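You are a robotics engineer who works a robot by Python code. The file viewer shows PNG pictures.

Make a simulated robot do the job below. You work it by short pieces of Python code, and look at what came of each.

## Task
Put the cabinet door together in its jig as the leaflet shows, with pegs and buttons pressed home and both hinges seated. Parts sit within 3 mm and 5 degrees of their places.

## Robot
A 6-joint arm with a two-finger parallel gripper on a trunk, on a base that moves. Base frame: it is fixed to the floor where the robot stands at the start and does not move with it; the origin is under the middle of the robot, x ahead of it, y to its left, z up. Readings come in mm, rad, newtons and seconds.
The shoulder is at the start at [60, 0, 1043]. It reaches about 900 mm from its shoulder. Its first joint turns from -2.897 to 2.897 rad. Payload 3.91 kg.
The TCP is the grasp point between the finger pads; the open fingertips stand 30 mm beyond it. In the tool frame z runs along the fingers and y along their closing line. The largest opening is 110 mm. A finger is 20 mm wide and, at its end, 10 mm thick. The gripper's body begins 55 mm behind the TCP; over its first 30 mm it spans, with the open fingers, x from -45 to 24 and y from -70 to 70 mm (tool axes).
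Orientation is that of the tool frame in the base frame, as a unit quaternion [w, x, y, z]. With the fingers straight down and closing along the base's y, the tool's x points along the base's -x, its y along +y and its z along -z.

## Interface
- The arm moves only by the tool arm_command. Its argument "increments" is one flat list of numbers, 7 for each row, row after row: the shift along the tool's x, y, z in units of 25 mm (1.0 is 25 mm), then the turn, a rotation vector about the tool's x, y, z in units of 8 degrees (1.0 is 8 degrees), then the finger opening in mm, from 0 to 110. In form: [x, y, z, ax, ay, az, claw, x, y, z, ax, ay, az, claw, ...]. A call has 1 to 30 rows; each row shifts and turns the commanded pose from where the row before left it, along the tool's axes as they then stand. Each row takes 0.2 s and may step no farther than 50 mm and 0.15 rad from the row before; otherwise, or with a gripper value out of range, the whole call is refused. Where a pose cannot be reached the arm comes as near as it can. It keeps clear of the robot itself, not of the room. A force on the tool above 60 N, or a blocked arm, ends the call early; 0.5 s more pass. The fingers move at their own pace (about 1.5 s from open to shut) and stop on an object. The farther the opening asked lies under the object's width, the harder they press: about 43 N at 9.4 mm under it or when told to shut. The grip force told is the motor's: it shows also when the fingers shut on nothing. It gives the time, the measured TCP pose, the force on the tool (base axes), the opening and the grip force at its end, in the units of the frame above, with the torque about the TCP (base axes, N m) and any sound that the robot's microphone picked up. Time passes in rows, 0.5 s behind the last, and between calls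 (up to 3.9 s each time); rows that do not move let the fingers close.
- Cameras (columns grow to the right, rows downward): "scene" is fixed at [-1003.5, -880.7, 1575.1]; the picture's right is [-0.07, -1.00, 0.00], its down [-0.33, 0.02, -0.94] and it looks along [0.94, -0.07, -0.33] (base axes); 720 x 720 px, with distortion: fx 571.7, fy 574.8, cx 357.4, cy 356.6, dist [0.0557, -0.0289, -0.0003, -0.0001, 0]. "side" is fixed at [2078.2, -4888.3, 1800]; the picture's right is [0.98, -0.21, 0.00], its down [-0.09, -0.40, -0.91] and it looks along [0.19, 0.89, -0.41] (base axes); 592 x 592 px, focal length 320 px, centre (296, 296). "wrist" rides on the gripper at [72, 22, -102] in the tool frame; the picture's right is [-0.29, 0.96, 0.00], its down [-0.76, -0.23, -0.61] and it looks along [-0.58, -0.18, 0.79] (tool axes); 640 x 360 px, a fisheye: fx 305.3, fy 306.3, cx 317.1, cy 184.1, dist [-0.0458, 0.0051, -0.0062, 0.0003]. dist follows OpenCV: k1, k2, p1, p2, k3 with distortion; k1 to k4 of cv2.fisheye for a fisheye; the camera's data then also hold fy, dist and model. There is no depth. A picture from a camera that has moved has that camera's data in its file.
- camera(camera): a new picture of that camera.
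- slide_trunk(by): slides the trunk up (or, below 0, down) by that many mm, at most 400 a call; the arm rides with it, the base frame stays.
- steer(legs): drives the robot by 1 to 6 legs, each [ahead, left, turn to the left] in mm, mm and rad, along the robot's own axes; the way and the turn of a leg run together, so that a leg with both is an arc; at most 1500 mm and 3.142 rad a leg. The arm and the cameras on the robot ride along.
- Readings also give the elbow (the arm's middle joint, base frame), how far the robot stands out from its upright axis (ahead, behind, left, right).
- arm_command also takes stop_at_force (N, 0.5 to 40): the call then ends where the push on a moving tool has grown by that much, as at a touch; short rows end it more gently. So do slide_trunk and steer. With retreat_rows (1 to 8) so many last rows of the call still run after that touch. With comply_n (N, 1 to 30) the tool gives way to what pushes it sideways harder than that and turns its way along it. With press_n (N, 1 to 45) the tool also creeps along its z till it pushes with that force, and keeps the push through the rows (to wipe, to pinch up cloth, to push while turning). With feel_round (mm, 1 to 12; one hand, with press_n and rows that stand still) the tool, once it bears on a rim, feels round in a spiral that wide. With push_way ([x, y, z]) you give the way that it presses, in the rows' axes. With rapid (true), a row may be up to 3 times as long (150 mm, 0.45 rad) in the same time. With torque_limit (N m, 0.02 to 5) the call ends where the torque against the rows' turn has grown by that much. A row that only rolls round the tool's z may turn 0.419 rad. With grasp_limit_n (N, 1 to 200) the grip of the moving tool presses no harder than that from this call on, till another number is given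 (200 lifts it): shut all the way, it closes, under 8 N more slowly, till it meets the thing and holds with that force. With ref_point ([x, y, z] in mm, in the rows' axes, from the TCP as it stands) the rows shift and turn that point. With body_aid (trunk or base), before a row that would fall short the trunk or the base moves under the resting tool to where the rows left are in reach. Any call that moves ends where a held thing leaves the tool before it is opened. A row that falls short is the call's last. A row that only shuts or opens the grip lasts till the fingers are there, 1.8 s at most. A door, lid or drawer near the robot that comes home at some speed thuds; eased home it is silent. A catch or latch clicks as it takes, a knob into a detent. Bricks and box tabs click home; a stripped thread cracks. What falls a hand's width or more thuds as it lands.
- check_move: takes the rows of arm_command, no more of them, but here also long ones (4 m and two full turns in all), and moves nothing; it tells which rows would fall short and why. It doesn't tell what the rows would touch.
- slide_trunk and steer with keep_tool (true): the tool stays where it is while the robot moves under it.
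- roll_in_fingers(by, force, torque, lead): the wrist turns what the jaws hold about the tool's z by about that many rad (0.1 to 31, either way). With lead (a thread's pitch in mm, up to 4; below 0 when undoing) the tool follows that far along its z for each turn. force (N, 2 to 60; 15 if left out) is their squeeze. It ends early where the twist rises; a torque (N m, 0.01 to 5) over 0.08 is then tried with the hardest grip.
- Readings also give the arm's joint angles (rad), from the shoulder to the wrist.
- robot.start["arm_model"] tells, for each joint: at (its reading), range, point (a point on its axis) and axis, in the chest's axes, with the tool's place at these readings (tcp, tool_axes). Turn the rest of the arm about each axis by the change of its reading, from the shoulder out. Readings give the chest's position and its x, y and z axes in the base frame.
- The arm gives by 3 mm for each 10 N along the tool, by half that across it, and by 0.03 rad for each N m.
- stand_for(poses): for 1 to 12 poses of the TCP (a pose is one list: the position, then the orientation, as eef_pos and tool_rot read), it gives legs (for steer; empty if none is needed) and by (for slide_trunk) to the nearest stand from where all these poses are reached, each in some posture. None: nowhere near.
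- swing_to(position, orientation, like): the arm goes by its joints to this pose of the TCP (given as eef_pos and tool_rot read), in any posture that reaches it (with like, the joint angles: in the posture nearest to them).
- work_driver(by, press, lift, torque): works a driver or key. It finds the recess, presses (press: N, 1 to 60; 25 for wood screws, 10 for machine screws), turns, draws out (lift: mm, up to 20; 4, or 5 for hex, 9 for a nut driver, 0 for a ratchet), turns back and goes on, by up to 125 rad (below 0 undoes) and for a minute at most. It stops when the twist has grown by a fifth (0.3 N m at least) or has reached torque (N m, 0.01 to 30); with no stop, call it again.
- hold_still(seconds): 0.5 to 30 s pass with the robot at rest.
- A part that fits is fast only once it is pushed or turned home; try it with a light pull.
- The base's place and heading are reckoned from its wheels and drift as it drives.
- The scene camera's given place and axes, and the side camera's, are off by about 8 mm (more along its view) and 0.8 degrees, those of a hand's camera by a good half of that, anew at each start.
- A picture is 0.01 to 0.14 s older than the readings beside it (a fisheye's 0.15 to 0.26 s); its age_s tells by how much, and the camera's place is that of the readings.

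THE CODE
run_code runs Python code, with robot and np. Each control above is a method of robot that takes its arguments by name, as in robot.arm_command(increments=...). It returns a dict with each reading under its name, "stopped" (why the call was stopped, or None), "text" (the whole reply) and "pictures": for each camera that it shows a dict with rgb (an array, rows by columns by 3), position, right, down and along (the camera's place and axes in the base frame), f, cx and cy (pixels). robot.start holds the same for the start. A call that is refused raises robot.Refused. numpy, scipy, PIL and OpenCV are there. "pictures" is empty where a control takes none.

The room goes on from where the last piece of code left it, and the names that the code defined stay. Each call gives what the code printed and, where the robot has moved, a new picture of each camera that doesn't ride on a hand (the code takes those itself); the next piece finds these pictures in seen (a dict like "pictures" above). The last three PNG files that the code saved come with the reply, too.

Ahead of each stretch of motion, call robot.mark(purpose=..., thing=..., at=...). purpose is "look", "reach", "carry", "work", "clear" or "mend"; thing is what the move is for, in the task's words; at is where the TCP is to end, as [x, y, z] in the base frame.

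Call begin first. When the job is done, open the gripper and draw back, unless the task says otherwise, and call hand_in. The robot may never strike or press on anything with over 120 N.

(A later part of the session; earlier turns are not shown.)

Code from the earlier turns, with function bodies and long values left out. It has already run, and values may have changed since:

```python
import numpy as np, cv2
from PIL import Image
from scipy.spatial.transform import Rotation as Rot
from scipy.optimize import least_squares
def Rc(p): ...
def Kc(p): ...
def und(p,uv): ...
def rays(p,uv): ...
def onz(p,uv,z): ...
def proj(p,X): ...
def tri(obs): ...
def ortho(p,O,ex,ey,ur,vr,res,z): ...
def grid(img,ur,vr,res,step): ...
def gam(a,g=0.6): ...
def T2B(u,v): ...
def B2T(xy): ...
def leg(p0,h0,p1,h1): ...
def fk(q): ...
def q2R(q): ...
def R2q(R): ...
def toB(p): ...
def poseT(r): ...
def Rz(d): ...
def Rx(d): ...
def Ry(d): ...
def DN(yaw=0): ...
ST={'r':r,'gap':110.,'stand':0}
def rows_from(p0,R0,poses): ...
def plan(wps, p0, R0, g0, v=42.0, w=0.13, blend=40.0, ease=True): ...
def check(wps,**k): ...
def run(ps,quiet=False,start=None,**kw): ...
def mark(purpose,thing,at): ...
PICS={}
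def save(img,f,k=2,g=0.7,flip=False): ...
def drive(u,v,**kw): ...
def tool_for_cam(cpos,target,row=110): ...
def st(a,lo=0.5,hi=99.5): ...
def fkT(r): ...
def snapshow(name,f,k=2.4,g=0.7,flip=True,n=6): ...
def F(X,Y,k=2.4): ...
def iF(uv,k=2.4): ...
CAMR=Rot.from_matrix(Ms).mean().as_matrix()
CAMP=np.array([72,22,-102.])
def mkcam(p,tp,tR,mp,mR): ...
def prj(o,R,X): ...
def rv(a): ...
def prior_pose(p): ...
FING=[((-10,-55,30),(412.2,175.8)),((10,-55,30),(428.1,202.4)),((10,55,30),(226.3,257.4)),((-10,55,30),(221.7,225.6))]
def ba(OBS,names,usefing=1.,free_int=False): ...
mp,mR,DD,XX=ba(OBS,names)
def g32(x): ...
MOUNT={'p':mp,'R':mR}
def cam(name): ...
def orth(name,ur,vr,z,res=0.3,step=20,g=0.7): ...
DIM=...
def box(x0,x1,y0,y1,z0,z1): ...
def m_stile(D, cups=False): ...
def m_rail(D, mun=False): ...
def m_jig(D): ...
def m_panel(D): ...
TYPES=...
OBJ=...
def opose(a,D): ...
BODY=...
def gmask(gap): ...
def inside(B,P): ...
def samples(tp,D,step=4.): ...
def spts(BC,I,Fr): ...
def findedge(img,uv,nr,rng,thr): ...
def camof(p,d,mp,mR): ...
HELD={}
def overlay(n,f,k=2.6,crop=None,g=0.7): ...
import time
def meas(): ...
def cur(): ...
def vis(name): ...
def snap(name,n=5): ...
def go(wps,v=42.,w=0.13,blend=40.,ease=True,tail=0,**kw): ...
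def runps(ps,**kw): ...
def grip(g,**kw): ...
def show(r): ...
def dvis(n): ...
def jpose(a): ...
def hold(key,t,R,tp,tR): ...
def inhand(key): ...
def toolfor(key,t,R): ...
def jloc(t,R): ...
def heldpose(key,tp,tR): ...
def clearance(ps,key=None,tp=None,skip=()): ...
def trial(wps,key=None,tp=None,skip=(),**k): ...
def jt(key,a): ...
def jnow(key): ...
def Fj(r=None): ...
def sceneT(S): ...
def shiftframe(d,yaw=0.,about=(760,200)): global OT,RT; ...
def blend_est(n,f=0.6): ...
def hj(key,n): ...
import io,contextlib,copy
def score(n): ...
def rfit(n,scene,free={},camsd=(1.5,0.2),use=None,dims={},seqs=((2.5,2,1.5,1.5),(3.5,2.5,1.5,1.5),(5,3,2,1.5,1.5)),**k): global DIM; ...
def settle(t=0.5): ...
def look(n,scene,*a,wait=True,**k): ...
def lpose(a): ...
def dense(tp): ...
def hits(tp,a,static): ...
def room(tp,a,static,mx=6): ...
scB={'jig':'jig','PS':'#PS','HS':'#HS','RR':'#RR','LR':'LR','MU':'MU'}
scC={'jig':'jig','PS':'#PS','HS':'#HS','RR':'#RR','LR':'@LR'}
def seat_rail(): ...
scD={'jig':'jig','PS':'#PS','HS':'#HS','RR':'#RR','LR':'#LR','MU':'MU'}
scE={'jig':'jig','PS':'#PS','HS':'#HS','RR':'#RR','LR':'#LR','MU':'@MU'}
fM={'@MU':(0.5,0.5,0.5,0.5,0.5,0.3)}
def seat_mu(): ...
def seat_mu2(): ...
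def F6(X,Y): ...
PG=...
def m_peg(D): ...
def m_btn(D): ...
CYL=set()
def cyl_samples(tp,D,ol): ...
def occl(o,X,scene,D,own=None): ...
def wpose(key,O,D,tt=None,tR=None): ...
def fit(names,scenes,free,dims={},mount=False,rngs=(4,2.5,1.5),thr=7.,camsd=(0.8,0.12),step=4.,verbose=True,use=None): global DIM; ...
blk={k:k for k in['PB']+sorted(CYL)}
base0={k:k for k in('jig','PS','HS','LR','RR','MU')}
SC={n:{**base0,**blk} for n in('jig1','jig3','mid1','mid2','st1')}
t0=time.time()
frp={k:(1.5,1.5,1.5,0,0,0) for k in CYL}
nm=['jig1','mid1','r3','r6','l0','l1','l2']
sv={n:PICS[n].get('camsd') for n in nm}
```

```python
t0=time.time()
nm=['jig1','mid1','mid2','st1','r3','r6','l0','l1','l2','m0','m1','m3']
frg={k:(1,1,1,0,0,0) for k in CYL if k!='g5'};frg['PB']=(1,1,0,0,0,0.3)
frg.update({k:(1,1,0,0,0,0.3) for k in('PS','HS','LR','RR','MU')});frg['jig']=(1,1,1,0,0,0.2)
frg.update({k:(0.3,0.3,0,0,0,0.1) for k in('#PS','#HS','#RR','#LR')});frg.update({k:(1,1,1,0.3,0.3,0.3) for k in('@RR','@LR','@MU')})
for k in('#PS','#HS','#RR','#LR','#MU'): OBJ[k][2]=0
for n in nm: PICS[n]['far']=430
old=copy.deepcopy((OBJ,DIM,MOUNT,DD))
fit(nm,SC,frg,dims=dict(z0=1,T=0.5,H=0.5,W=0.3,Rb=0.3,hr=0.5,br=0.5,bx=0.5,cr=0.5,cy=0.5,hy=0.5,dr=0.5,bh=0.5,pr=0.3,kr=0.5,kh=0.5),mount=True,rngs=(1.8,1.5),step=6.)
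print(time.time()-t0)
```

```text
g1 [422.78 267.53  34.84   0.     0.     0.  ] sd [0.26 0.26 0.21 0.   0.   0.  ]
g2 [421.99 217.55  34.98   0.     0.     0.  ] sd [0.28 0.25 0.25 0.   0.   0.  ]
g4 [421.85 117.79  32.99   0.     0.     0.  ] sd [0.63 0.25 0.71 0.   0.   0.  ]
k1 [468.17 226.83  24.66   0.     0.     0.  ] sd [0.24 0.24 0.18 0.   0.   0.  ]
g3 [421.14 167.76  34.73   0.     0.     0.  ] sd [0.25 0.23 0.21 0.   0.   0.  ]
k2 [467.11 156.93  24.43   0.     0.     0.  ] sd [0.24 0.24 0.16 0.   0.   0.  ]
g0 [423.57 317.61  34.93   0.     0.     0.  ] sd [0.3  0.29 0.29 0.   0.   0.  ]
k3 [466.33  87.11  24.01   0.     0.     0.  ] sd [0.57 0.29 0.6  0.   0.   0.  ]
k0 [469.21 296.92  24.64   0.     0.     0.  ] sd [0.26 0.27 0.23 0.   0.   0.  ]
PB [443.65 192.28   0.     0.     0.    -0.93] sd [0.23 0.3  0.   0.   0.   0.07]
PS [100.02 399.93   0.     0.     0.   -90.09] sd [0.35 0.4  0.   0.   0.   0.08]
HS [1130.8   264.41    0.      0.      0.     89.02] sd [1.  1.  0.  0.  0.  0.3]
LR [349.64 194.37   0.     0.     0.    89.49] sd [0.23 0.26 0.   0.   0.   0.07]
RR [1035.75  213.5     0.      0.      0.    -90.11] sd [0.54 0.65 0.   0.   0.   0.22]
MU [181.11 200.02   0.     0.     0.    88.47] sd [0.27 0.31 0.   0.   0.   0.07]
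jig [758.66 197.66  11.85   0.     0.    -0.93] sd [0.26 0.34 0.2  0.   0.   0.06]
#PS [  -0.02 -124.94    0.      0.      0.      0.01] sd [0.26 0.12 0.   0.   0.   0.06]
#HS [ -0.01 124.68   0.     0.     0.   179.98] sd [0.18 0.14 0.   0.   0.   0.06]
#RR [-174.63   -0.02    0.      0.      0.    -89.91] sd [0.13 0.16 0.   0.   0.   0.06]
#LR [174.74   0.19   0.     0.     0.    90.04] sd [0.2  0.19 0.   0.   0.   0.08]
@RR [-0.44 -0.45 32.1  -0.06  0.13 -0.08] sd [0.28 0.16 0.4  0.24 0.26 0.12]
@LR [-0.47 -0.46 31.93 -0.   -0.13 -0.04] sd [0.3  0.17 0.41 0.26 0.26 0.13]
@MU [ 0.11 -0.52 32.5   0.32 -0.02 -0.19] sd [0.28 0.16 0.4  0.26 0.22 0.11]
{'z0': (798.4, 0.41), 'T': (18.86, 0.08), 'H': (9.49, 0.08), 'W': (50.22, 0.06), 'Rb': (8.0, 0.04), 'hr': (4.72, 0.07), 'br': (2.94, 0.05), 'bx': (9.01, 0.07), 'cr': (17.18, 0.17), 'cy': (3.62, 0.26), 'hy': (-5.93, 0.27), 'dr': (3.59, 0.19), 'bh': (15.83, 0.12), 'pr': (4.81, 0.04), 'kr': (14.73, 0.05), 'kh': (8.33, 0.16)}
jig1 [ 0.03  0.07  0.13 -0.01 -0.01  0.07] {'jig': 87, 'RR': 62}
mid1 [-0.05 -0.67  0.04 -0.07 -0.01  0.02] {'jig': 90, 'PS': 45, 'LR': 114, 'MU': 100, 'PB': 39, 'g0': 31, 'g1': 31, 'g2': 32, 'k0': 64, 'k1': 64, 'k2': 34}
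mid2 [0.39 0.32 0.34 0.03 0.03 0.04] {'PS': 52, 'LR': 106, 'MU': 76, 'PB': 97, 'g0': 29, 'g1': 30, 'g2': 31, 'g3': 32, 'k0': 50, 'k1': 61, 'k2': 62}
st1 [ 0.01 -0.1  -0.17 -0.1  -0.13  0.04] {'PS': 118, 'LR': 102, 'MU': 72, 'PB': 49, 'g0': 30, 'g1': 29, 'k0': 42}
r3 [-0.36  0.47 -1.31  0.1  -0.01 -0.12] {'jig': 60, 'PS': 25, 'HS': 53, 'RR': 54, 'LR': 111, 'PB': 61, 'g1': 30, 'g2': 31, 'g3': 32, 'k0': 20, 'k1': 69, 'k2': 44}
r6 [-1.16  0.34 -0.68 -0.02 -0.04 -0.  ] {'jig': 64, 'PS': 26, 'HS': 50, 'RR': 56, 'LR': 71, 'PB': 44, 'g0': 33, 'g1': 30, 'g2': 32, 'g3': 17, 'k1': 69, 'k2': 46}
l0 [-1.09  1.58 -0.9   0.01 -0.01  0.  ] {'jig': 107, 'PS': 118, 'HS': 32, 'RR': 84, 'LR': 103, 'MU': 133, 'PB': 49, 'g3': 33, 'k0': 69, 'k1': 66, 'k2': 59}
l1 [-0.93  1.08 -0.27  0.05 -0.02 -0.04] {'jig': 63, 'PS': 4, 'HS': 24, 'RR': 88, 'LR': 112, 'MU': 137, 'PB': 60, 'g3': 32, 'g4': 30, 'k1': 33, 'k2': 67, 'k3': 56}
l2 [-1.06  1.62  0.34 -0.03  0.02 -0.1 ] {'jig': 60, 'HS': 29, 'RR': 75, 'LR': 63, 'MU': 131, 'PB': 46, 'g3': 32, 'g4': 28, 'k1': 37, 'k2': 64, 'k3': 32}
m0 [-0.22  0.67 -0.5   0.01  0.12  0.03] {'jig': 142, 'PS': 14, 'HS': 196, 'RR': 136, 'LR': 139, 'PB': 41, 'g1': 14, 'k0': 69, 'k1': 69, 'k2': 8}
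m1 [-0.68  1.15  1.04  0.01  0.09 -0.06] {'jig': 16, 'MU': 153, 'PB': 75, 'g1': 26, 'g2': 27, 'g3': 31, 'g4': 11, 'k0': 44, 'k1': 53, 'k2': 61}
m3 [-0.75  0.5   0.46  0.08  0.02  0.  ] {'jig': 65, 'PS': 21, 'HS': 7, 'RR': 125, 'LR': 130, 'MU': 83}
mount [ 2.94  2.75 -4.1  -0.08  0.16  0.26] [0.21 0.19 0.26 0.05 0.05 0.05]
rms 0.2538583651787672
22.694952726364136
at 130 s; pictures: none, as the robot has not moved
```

```python
OBJ['g5']=[419.7,67.8,34.8,0,0,0];OBJ['g4']=[420.5,117.8,34.8,0,0,0];OBJ['k3'][2]=24.5
DIM.update(pL=30.)
for n in PICS: PICS[n].pop('camsd',None)
shiftframe((-0.6,0.7,-0.5))
ST['est']=vis('m6');p0,R0=cur()
mark('clear','the middle bar',p0+[0,0,60]);grip(66)
frame={'jig':'jig','PS':'#PS','HS':'#HS','RR':'#RR','LR':'#LR','MU':'#MU'}
LOOSE={k:k for k in['PB']+sorted(CYL)}
def gpeg(k,depth=9.):
    a=OBJ[k];return np.array([a[0],a[1],a[2]+DIM['z0']-depth+30])
gR=DN(-0.93);gp=gpeg('g0')
mark('reach','a peg',gp)
wps=[(p0+[0,0,62],gR,66),((600,260,915),gR,32),(gp+[10,-2,45],gR,32),(gp+[0,0,17],gR,32)];trial(wps,skip=('pegs',))
go(wps)
look('p0a',{**frame,**LOOSE},{'g0':(0.5,0.5,0.3,0,0,0)})
```

```text
t 131.2 TCP [757.87 198.63 841.6 ] eul [-0.09 -0.83 -0.77] F [ 0.86 -0.7   0.4 ] Tq [ 0.01 -0.01  0.01] gap 65.6 0.1 stop None
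   >> mean force: [0.58, -0.69, 0.16]
   meas-target [ 0.32  0.64 -0.21] [ 0.07 -0.12 -0.04] rows 1
clearance {'panels': (71, 11), 'hingeA': (263, 11), 'hingeB': (119, 11), 'chest': (168, 0), 'armbase': (198, 0), 'leaflet': (153, 7)}
12 every row is in reach
t 134.8 TCP [425.15 316.91 874.1 ] eul [ 0.13  0.32 -0.81] F [-0.65  0.91  0.1 ] Tq [-0.    0.01  0.  ] gap 32.1 0.0 stop None
   meas-target [ 1.58 -0.7   2.77] [0.13 0.32 0.12] rows 12
g0 [423.82 317.58  34.93   0.     0.     0.  ] sd [0.19 0.31 0.29 0.   0.   0.  ]
p0a [-0.75  0.7   0.27 -0.02 -0.01 -0.08] {'jig': 187, 'HS': 191, 'RR': 116, 'MU': 71, 'PB': 33, 'g0': 30, 'g1': 28, 'k0': 58, 'k1': 28}
rms 0.2519244276529481 score 0.466
vis [424.2  317.48 874.75] -est [ 0.63 -0.13  3.41] [0.11 0.26 0.09] q [-0.483, 0.958, 0.0, 1.147, 0.003, 1.031, 0.496]
at 135 s; pictures: scene, side, a.png
```

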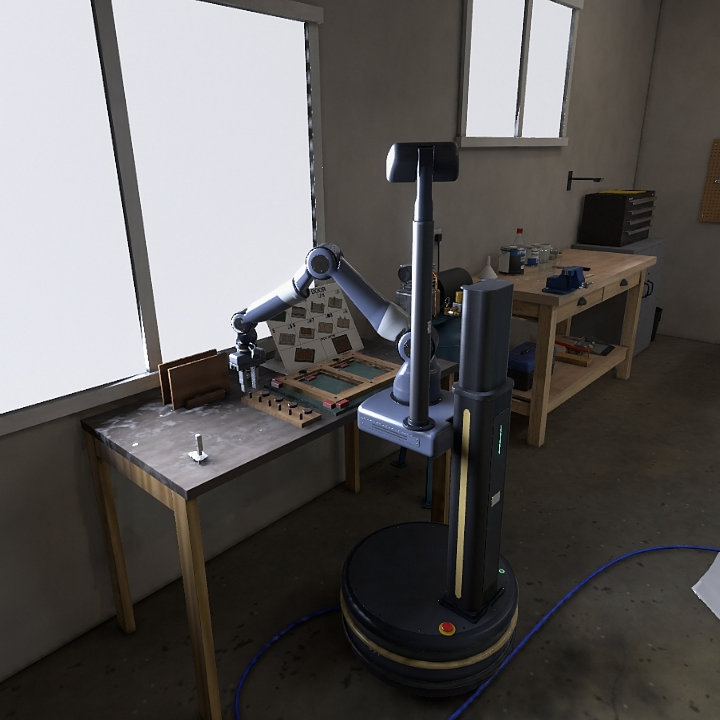

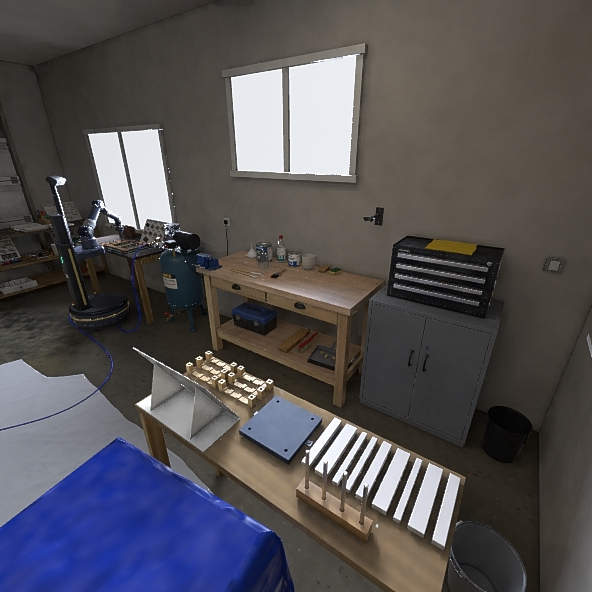

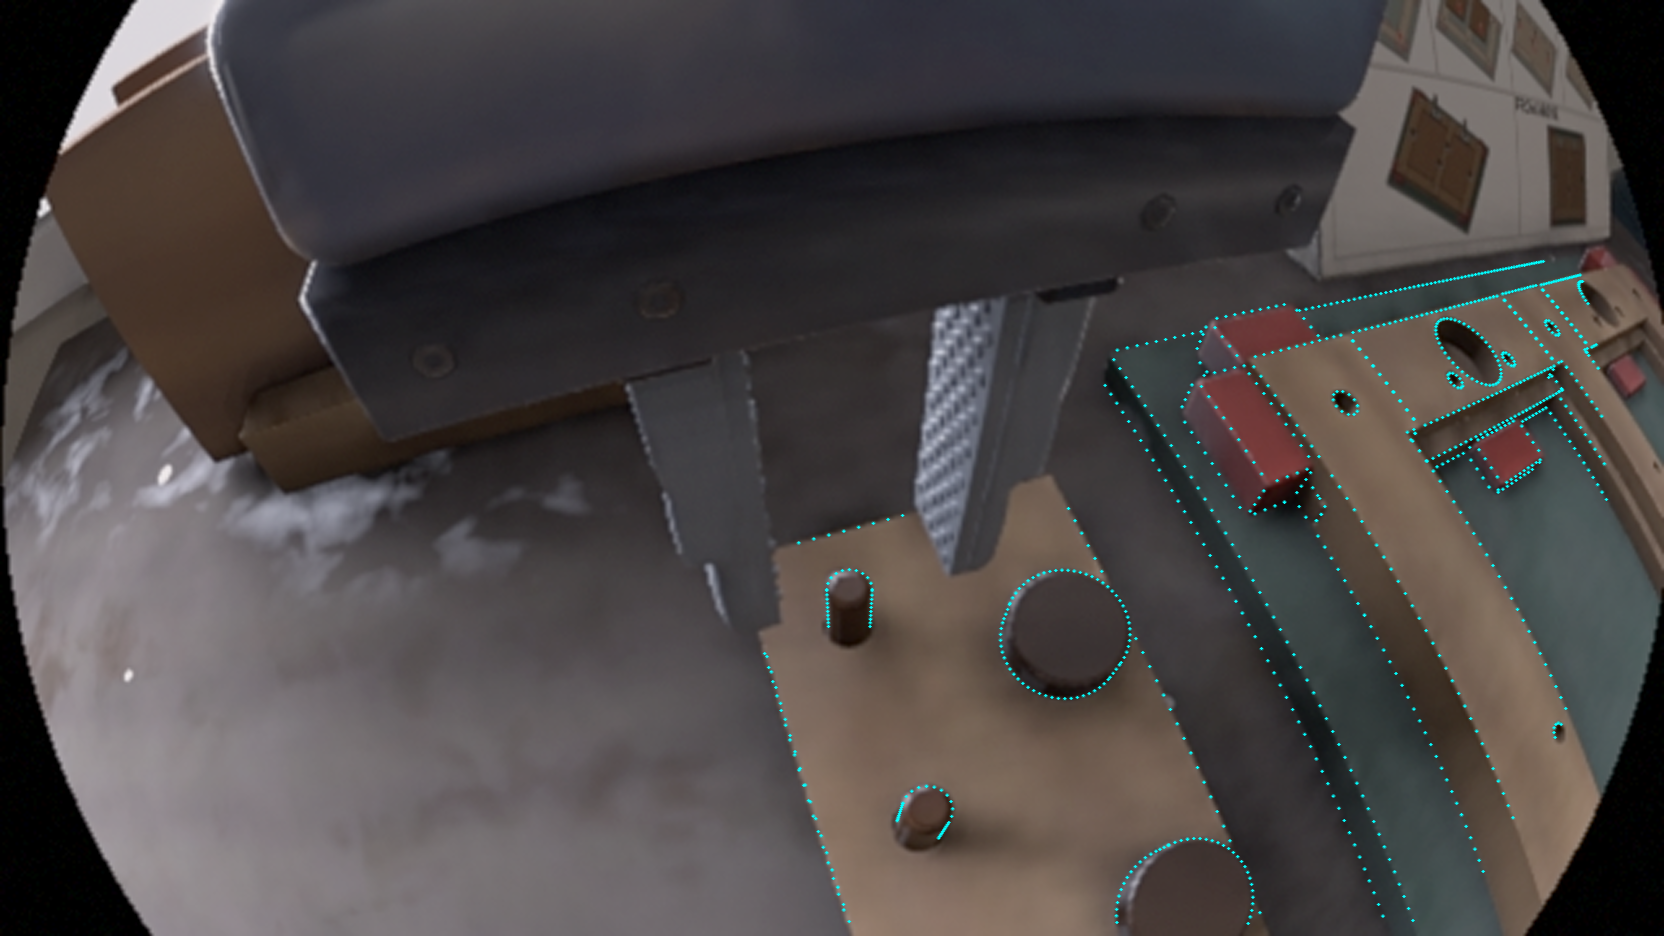

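```python
blend_est('p0a',0.7)
gp=gpeg('g0')-[0.4,0,0]
go([(gp,gR,32)],v=8)
grip(0,grasp_limit_n=200)
sceneP={**frame,**LOOSE}
look('p0b',sceneP,wait=False,use=[k for k in sceneP if k!='g0'],f=None)
t,R=opose(OBJ['g0'],DIM);hold('@g0',t,R,*vis('p0b'));print('in hand',OBJ['@g0'])
p0,R0=cur()
def hole(x,y,z=18.9): return jpose([x,y,z,0,0,0])[0]
mark('carry','a peg',hole(-175,125)+[0,0,35])
go([(p0+[0,0,45],R0)],v=20)
look('p0c',sceneP,use=[k for k in sceneP if k!='g0'],f='b.png')
save(PICS['p0c']['rgb'][::-1,::-1][120:280,260:400],'a.png',8,0.6)
```

```text
t 136.4 TCP [423.6  317.03 852.5 ] eul [ 0.13  0.32 -0.81] F [-0.57  0.7   0.5 ] Tq [-0.04  0.01  0.  ] gap 32.1 0.0 stop None
   meas-target [ 0.18 -0.55 -1.83] [0.13 0.32 0.12] rows 4
t 137.2 TCP [423.88 317.03 852.6 ] eul [ 0.04  0.11 -1.28] F [ 0.   0.  -0.1] Tq [ 0.03 -0.03 -0.03] gap 8.3 43.4 stop None
   >> mean force: [0.12, 0.13, 0.14]
   meas-target [ 0.46 -0.54 -1.73] [ 0.04  0.11 -0.35] rows 1
p0b [-0.1   0.64  1.14 -0.03  0.05 -0.05] {'jig': 173, 'HS': 164, 'RR': 101, 'MU': 46, 'PB': 30, 'g1': 25, 'k0': 49, 'k1': 35}
rms 0.2518483371584076 score 0.426
vis [422.93 317.11 854.15] -est [-0.49 -0.46 -0.18] [ 0.04  0.17 -0.48] q [-0.487, 0.995, 0.0, 1.148, 0.003, 0.995, 0.508]
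in hand [np.float64(-0.4723280354117121), np.float64(-0.9383138324675661), np.float64(20.822055870545377), 0, 0, 0]
t 138.4 TCP [424.45 317.04 899.5 ] eul [ 0.04  0.11 -1.28] F [-0.07 -0.07 -0.4 ] Tq [ 0.   -0.04  0.01] gap 8.3 43.4 stop None
   meas-target [ 1.51 -0.07  0.35] [ 0.01 -0.06  0.13] rows 4
p0c [ 0.06  0.77  1.22 -0.02  0.03 -0.12] {'jig': 217, 'HS': 226, 'RR': 136, 'MU': 98, 'PB': 32, 'g1': 19, 'k0': 65, 'k1': 31}
rms 0.24507246340753341 score 0.462
vis [423.47 316.49 900.16] -est [ 0.54 -0.62  1.01] [-0.03 -0.    0.04] q [-0.487, 0.916, 0.0, 1.138, 0.003, 1.084, 0.506]
at 139 s; pictures: scene, side, b.png, a.png
```

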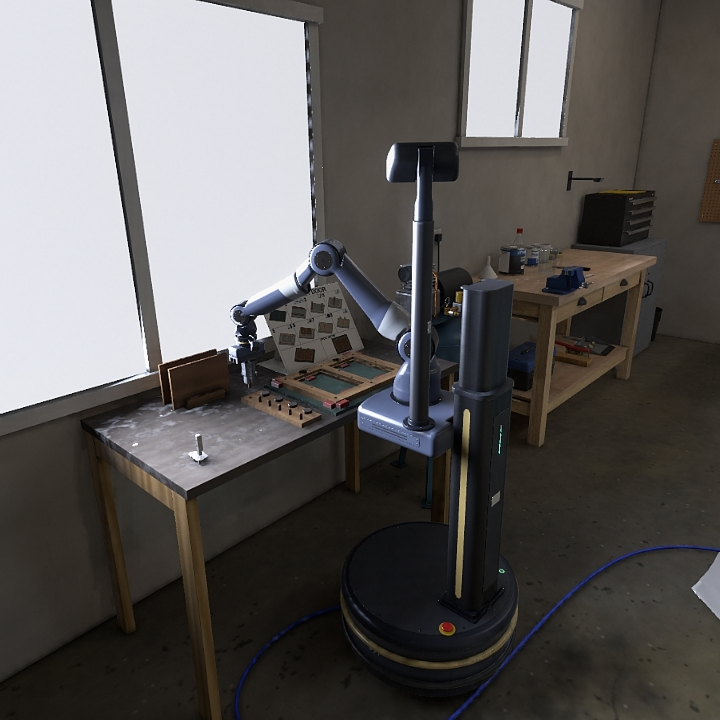

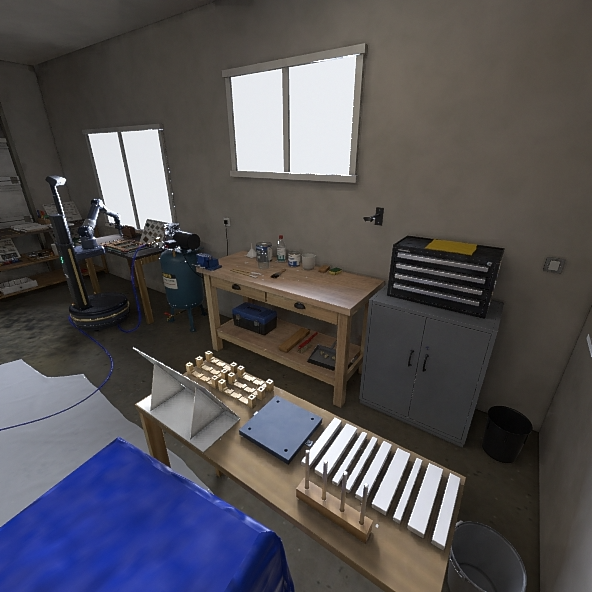

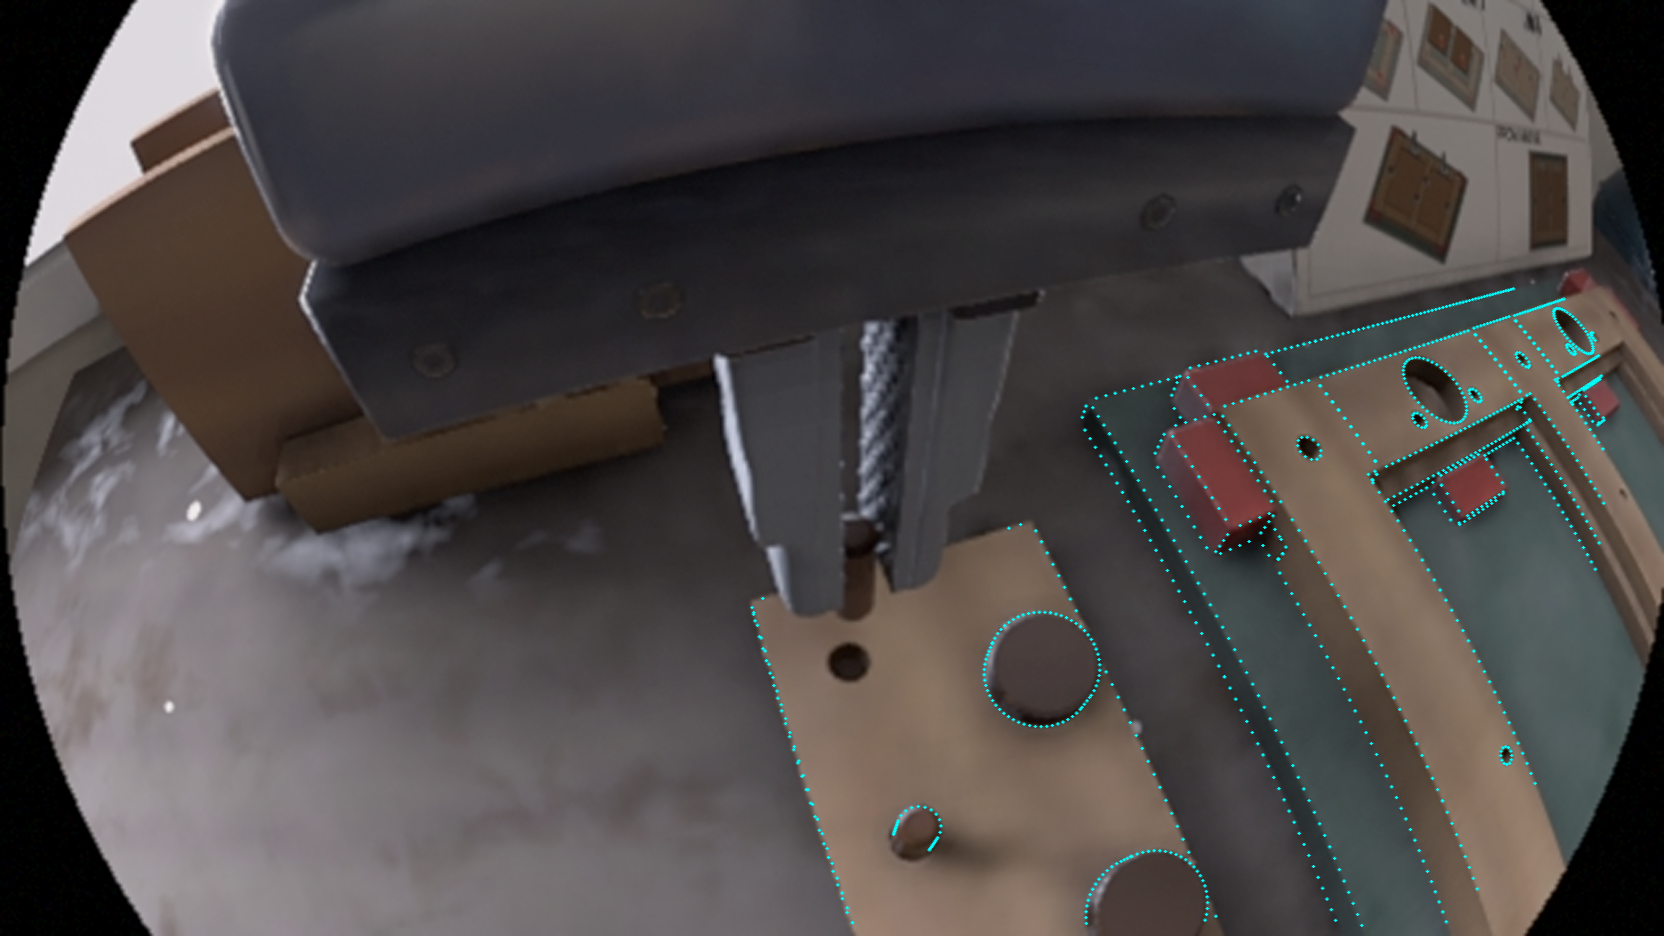

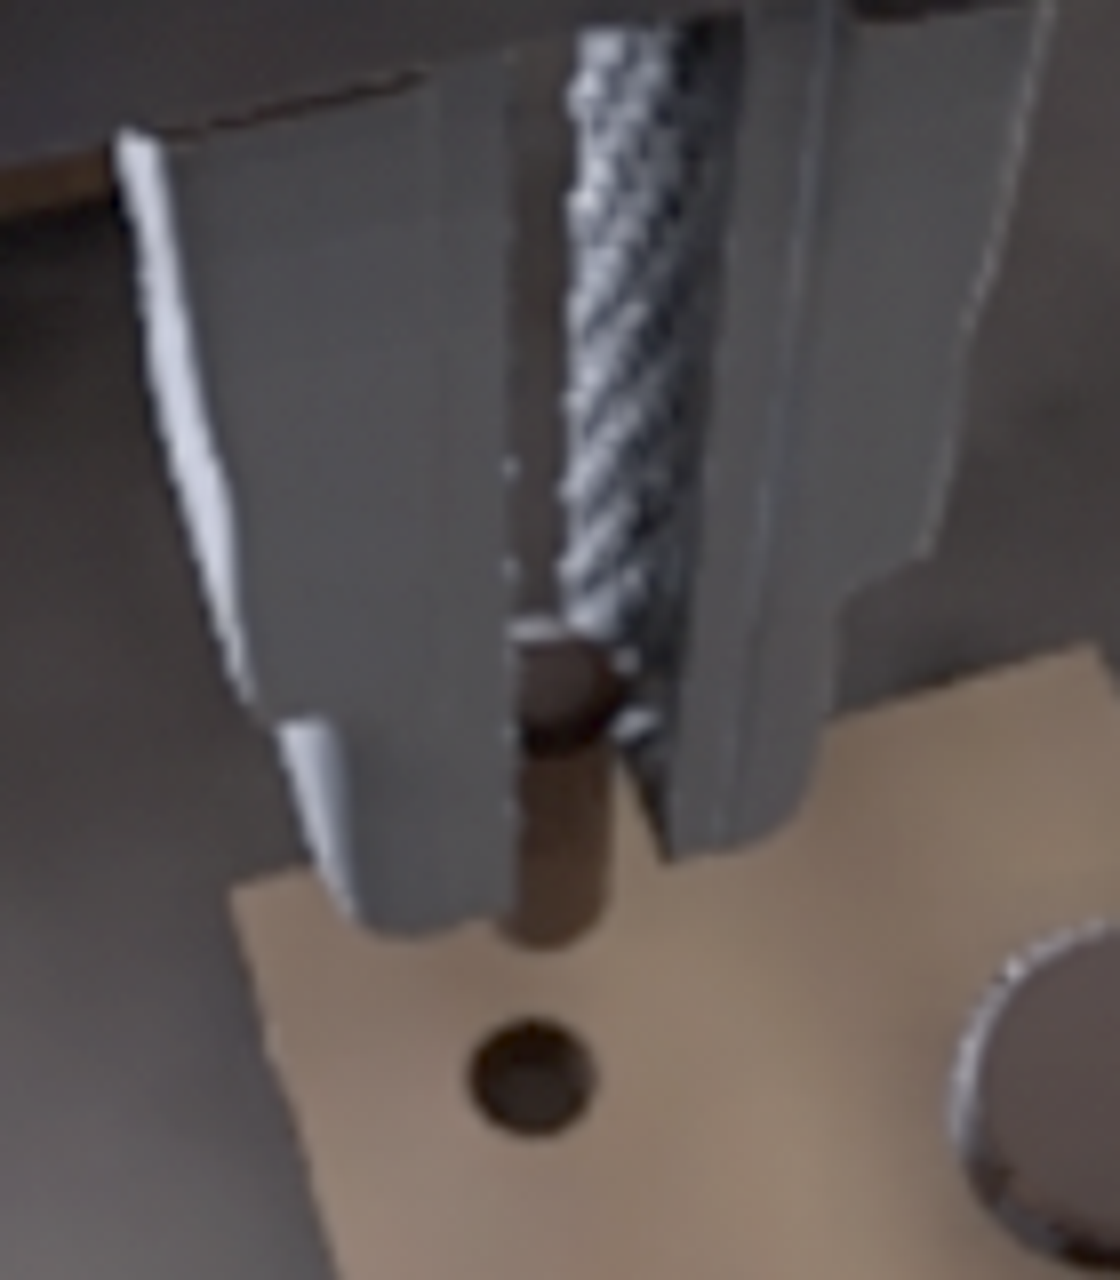

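```python
_gm=gmask
def gmask(gap):
    if gap>32 or ST.get('wide'): return _gm(gap)
    m=np.ones((360,640),np.uint8);cv2.fillPoly(m,[BODY.round().astype(np.int32)],0)
    for s_ in(-1,1):
        for(y1,z0,z1)in((10,0,30.3),(19,-60,12)):
            xs=(-10,10) if s_>0 else (4,10)
            P=[(x,s_*(gap/2+y)-0.3,z) for x in xs for y in(0,y1) for z in np.linspace(z0,z1,6)]
            cv2.fillConvexPoly(m,cv2.convexHull(prj(MOUNT['p'],MOUNT['R'],P).round().astype(np.int32)),0)
    yy,xx=np.mgrid[:360,:640];m[np.hypot(xx-319.5,yy-179.5)>300]=0;m[:2]=0;m[-2:]=0
    return cv2.erode(m,np.ones((3,3),np.uint8))
OBJ['@g0'][1]=-0.42;DIM['pr']=4.5
d=DD['p0c'].copy()
fit(['p0c'],{'p0c':{'g0':'@g0'}},{'@g0':(0.3,0.2,0.5,0,0,0)},dims=dict(pL=5,pr=0.3),camsd=(0,0),rngs=(4,2.5,1.5))
overlay('p0c','a.png',10,(290,170,370,270))
```

```text
@g0 [-0.4  -0.51 20.8   0.    0.    0.  ] sd [0.26 0.17 0.45 0.   0.   0.  ]
{'pL': (29.76, 0.98), 'pr': (4.71, 0.19)}
p0c [ 0.06  0.77  1.22 -0.02  0.03 -0.12] {'g0': 17}
rms 0.2816157075588052
at 139 s; pictures: a.png
```

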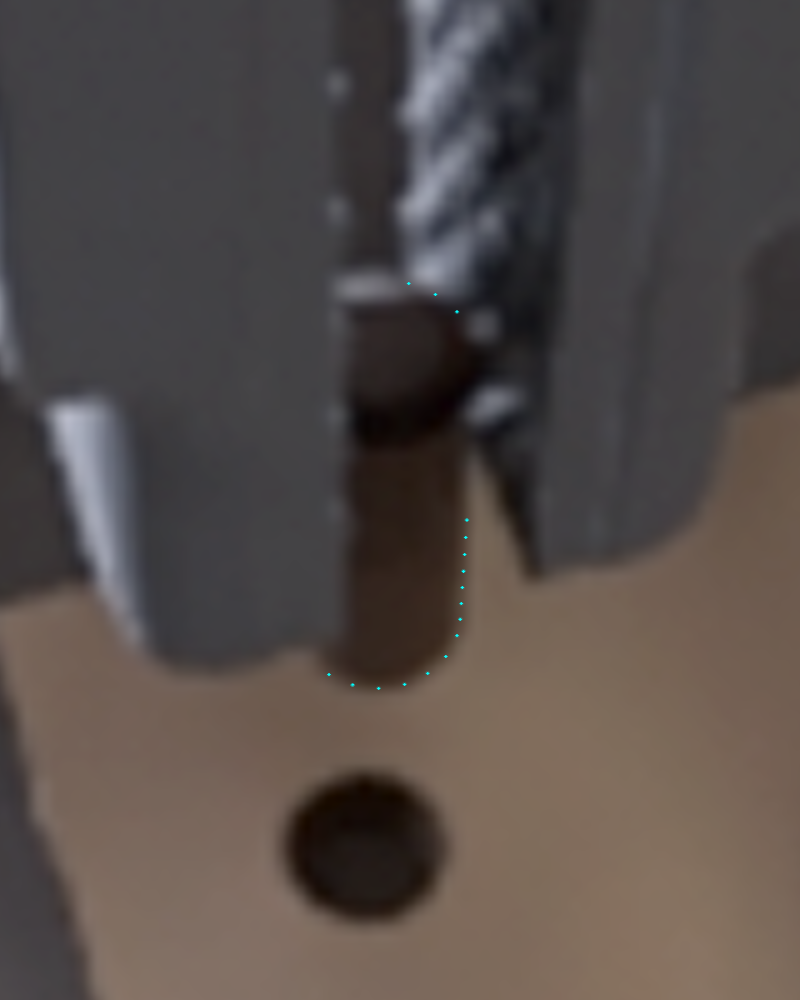

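```python
DIM.update(pL=30.,pr=4.7)
def ppt(key,loc): t,R=wpose(key,OBJ,DIM);return t+R@np.array(loc,float)
HOLES={'BL':('#RR',-125),'FL':('#RR',125),'BM':('#MU',125),'FM':('#MU',-125),'BR':('#LR',125),'FR':('#LR',-125)}
def hpos(h): k,x=HOLES[h];return ppt(k,[x,0,DIM['T']])
def tiptool(key,L): a,Ra=inhand(key);return a+Ra@np.array([0,0,-L])
def tipto(key,L,P,R): return P-R@tiptool(key,L),R
def tipat(key,L,n): t,R=vis(n);return t+R@tiptool(key,L)
LOOSE.pop('g0')
H=hpos('BL');ht,hR=tipto('@g0',30,H+[0,0,8],gR)
wps=[(ht+[-25,0,14],gR),(ht,gR)];trial(wps,skip=('pegs',))
go(wps)
scn={**frame,**LOOSE,'g0':'@g0'}
look('p0d',scn,{'@g0':(0.2,0.1,0.1,0,0,0)},f='b.png');print('tip-hole',tipat('@g0',30,'p0d')-H)
overlay('p0d','a.png',10,(280,180,380,280))
```

```text
clearance {'panels': (69, 1), 'hingeA': (289, 0), 'hingeB': (112, 4), 'chest': (295, 4), 'armbase': (325, 4), 'leaflet': (95, 4)}
5 every row is in reach
t 140.4 TCP [584.96 324.17 888.3 ] eul [ 0.13 -0.3  -0.66] F [0.27 0.71 0.6 ] Tq [0.01 0.01 0.  ] gap 8.3 42.8 stop None
   meas-target [-0.33 -0.93  0.39] [ 0.12 -0.3   0.27] rows 5
@g0 [-0.35 -0.53 20.81  0.    0.    0.  ] sd [0.18 0.09 0.1  0.   0.   0.  ]
p0d [-0.34  0.29  0.49  0.04  0.06 -0.12] {'jig': 199, 'HS': 334, 'RR': 87, 'LR': 76, 'MU': 154, 'PB': 55, 'k0': 69, 'g0': 16}
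rms 0.27911893932488085 score 0.558
vis [584.05 324.51 888.37] -est [-1.24 -0.59  0.46] [ 0.15 -0.25  0.18] q [-0.199, 0.833, 0.0, 1.346, -0.005, 0.958, 0.215]
   held in jig frame [-176.04  124.39   57.32    0.1    -0.42    1.59]
tip-hole [-1.   -0.51  8.46]
at 141 s; pictures: scene, side, b.png, a.png
```

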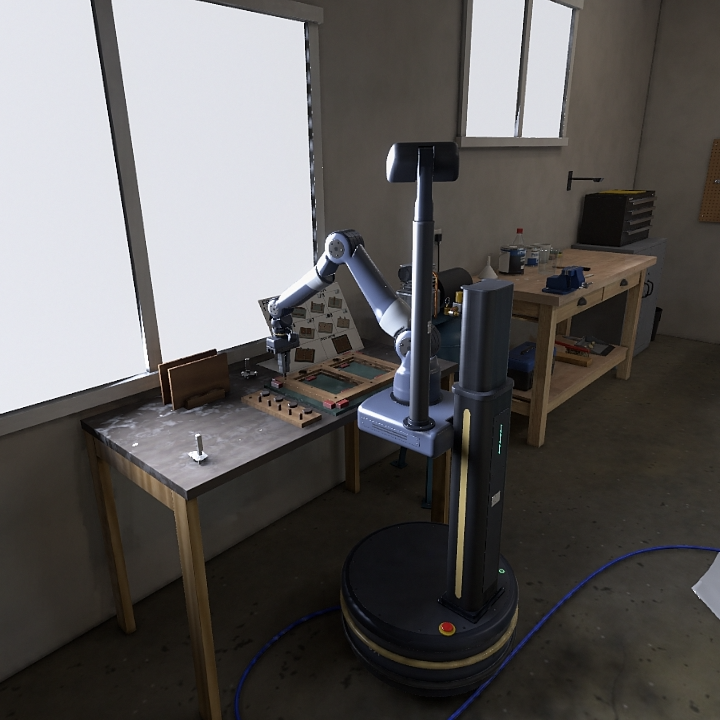

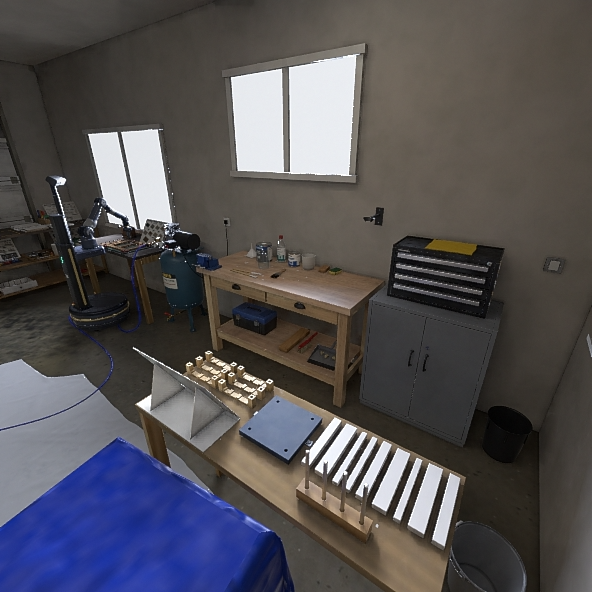

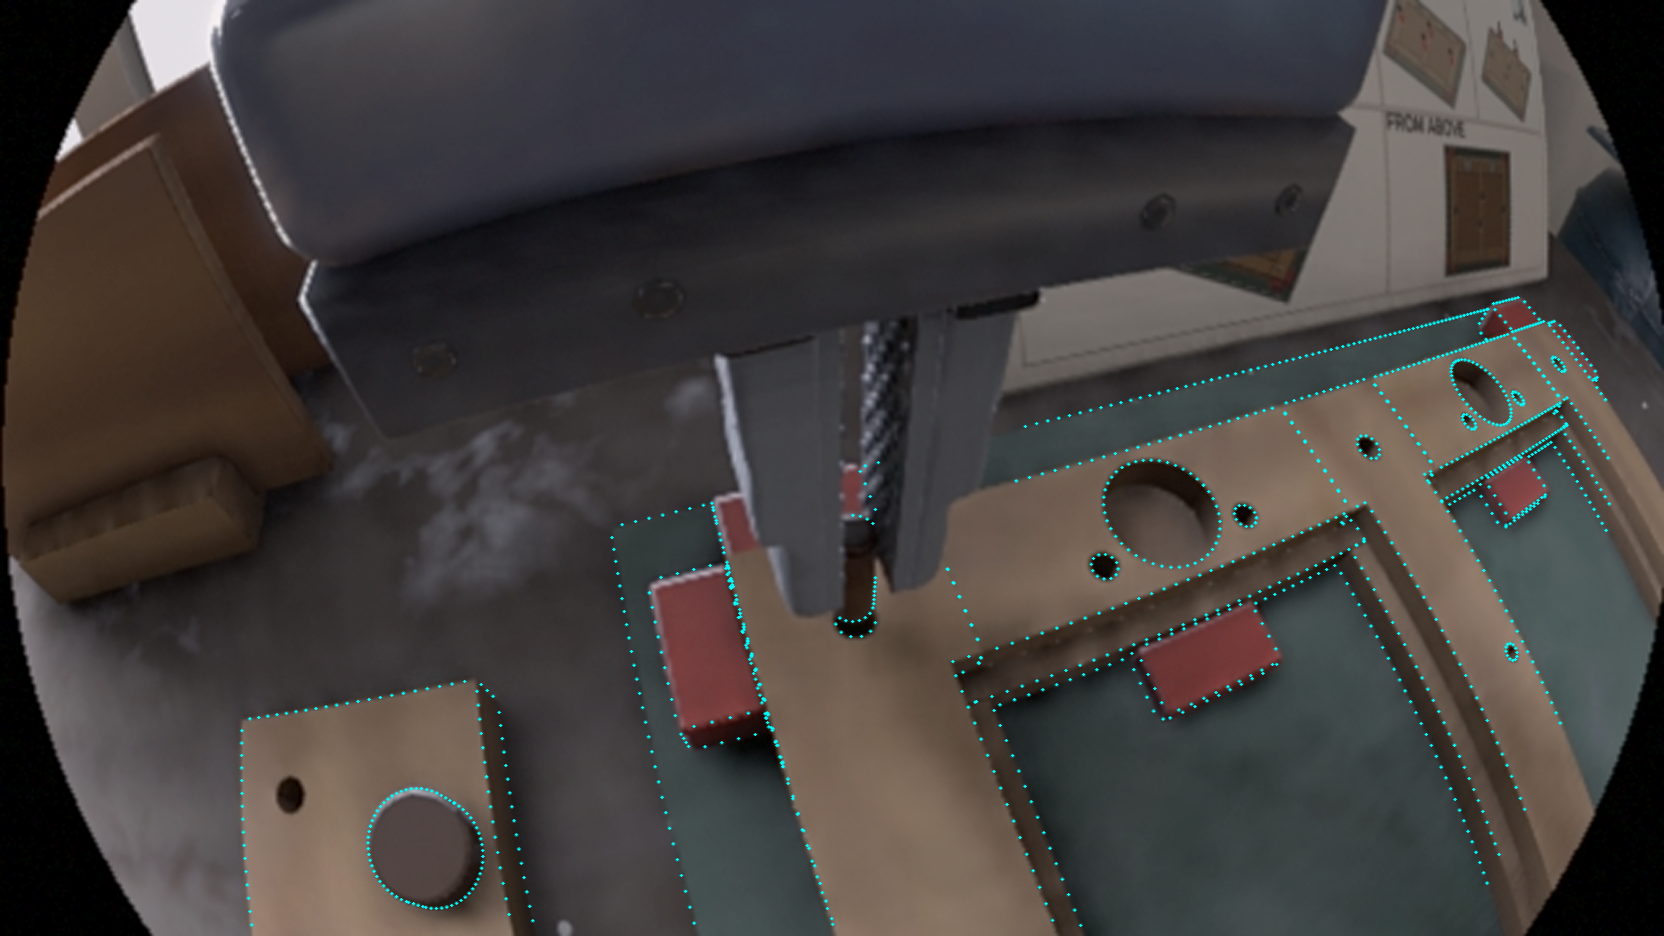

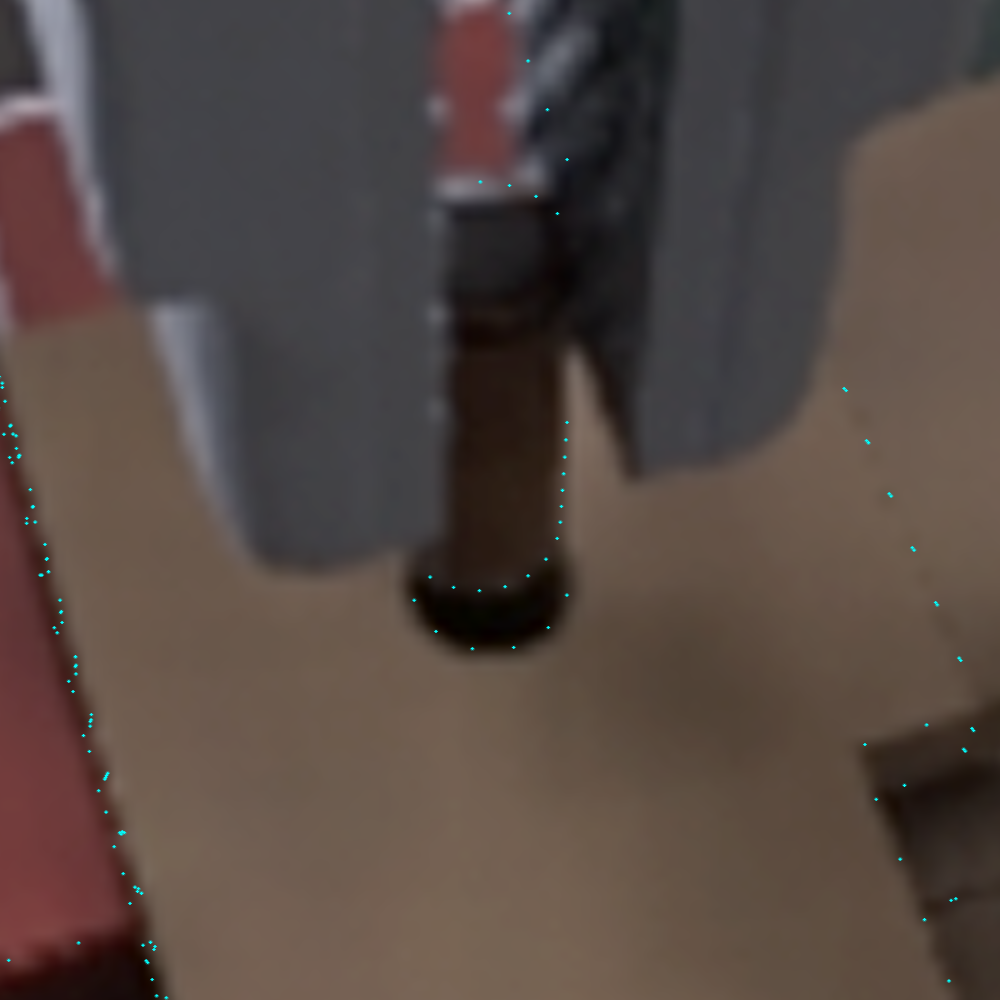

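```python
blend_est('p0d',0.8)
mark('work','a peg',tipto('@g0',30,H-[0,0,19],gR)[0])
go([tipto('@g0',30,H+[0,0,2],gR),tipto('@g0',30,H-[0,0,21],gR)],v=3,blend=1,ease=False,stop_at_force=6)
look('p0e',scn,wait=False,f=None,use=list(frame));print('tip-hole',tipat('@g0',30,'p0e')-H)
overlay('p0e','a.png',10,(280,180,380,280))
```

```text
t 142.4 TCP [584.87 325.79 879.1 ] eul [ 0.23 -0.34 -0.66] F [1.05 1.07 0.4 ] Tq [ 0.02 -0.04 -0.03] gap 8.3 43.0 stop stopped in row 5: the force on the tool changed by as much as was asked; the commanded pose now lies on the row's line, as far along as the tool got
   >> stopped in row 5: the force on the tool changed by as much as was asked; the commanded pose now lies on the row's line, as far along as the tool got
   meas-target [-0.4   0.64 20.18] [ 0.23 -0.34  0.27] rows 10
p0e [ 0.85 -0.42  1.27  0.05  0.14  0.05] {'jig': 212, 'HS': 330, 'RR': 81, 'LR': 62, 'MU': 150}
rms 0.27611865948899034 score 0.54
vis [586.15 325.97 880.47] -est [1.28 0.18 1.37] [0.11 0.16 0.  ] q [-0.195, 0.85, 0.0, 1.344, -0.007, 0.942, 0.209]
   held in jig frame [-173.99  125.96   49.41    0.3    -0.36    1.68]
tip-hole [1.04 1.13 0.56]
at 142 s; pictures: scene, side, a.png
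```

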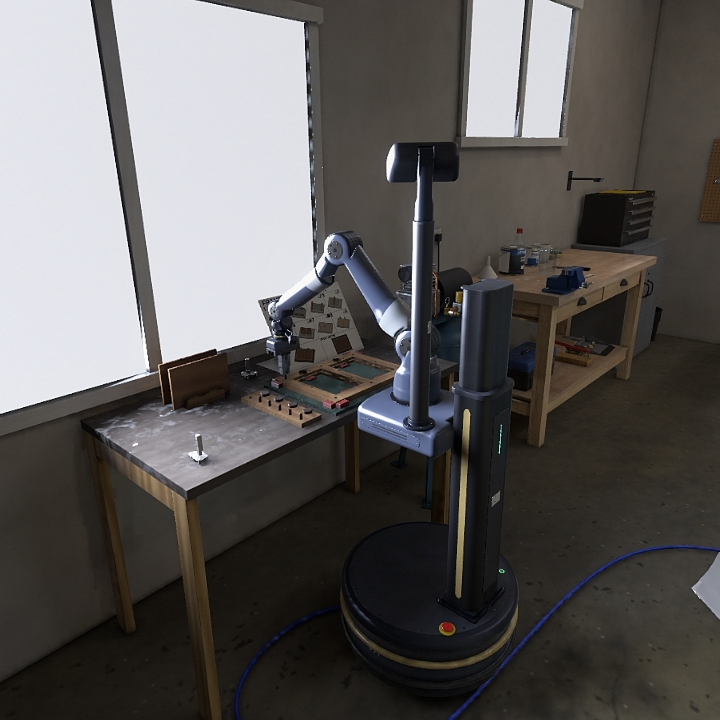

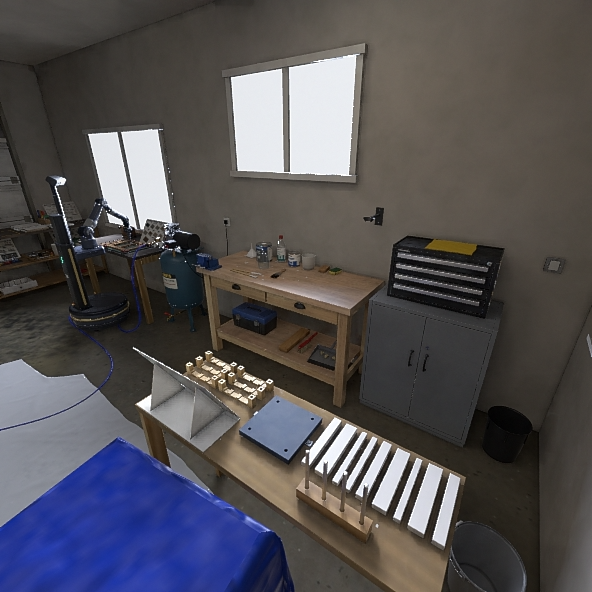

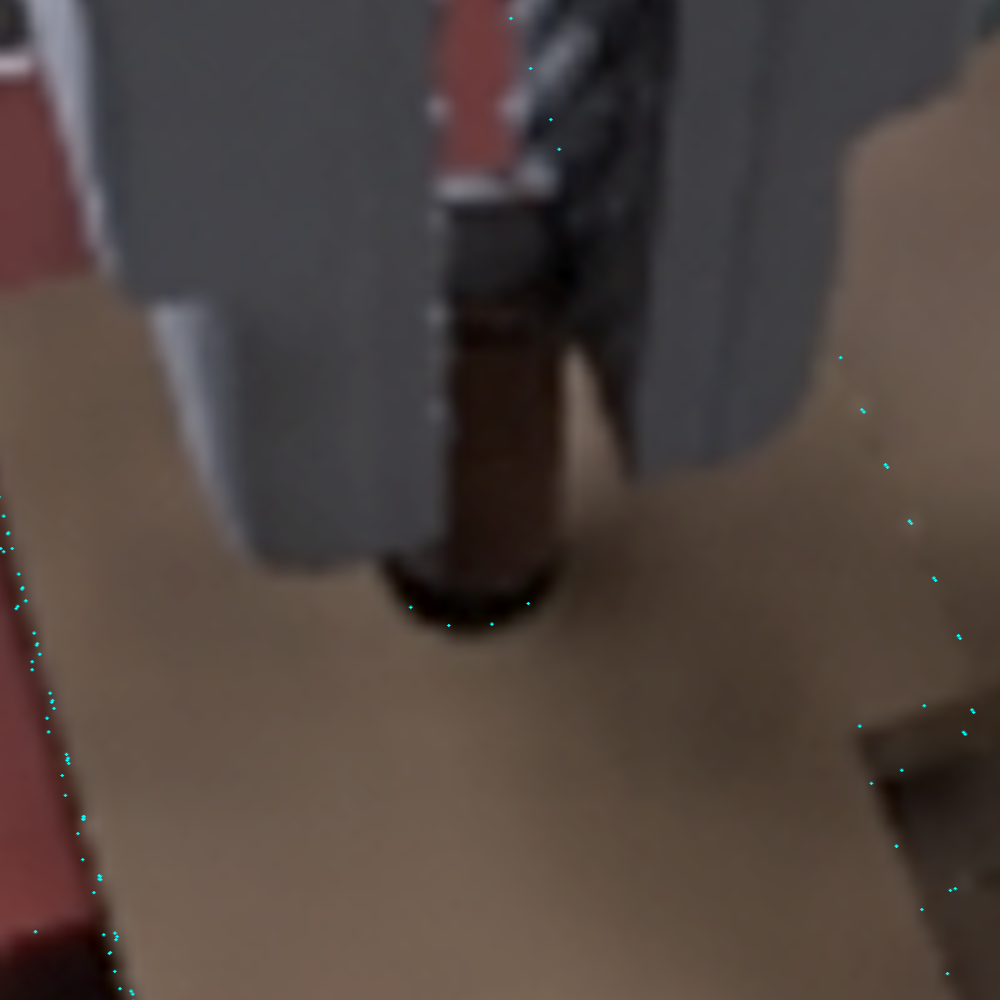

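```python
go([tipto('@g0',30,H+[0,-0.2,0.5],gR),tipto('@g0',30,H-[0,0.2,21],gR)],v=2.0,blend=0.3,ease=False,stop_at_force=8)
look('p0f',scn,wait=False,f=None,use=list(frame));print('tip-hole',tipat('@g0',30,'p0f')-H)
overlay('p0f','a.png',10,(280,180,380,280))
```

```text
t 144.9 TCP [585.16 324.95 867.2 ] eul [-0.38  0.28 -1.17] F [-0.7  -0.43 -1.5 ] Tq [-0.01  0.01 -0.03] gap 8.3 43.3 stop stopped in row 10: the force on the tool changed by as much as was asked; the commanded pose now lies on the row's line, as far along as the tool got
   >> stopped in row 10: the force on the tool changed by as much as was asked; the commanded pose now lies on the row's line, as far along as the tool got
   meas-target [-0.11 -0.01  8.28] [-0.38  0.28 -0.24] rows 12
p0f [-0.02 -0.46  0.34  0.    0.08  0.07] {'jig': 191, 'HS': 333, 'RR': 77, 'LR': 41, 'MU': 142}
rms 0.26643959909609566 score 0.508
vis [585.49 324.71 867.14] -est [ 0.32 -0.24 -0.06] [-0.    0.1   0.05] q [-0.192, 0.876, 0.0, 1.344, 0.009, 0.927, 0.206]
   held in jig frame [-174.82  124.42   36.08   -0.42    0.21    1.22]
tip-hole [ -0.12  -0.78 -12.78]
at 145 s; pictures: scene, side, a.png
```

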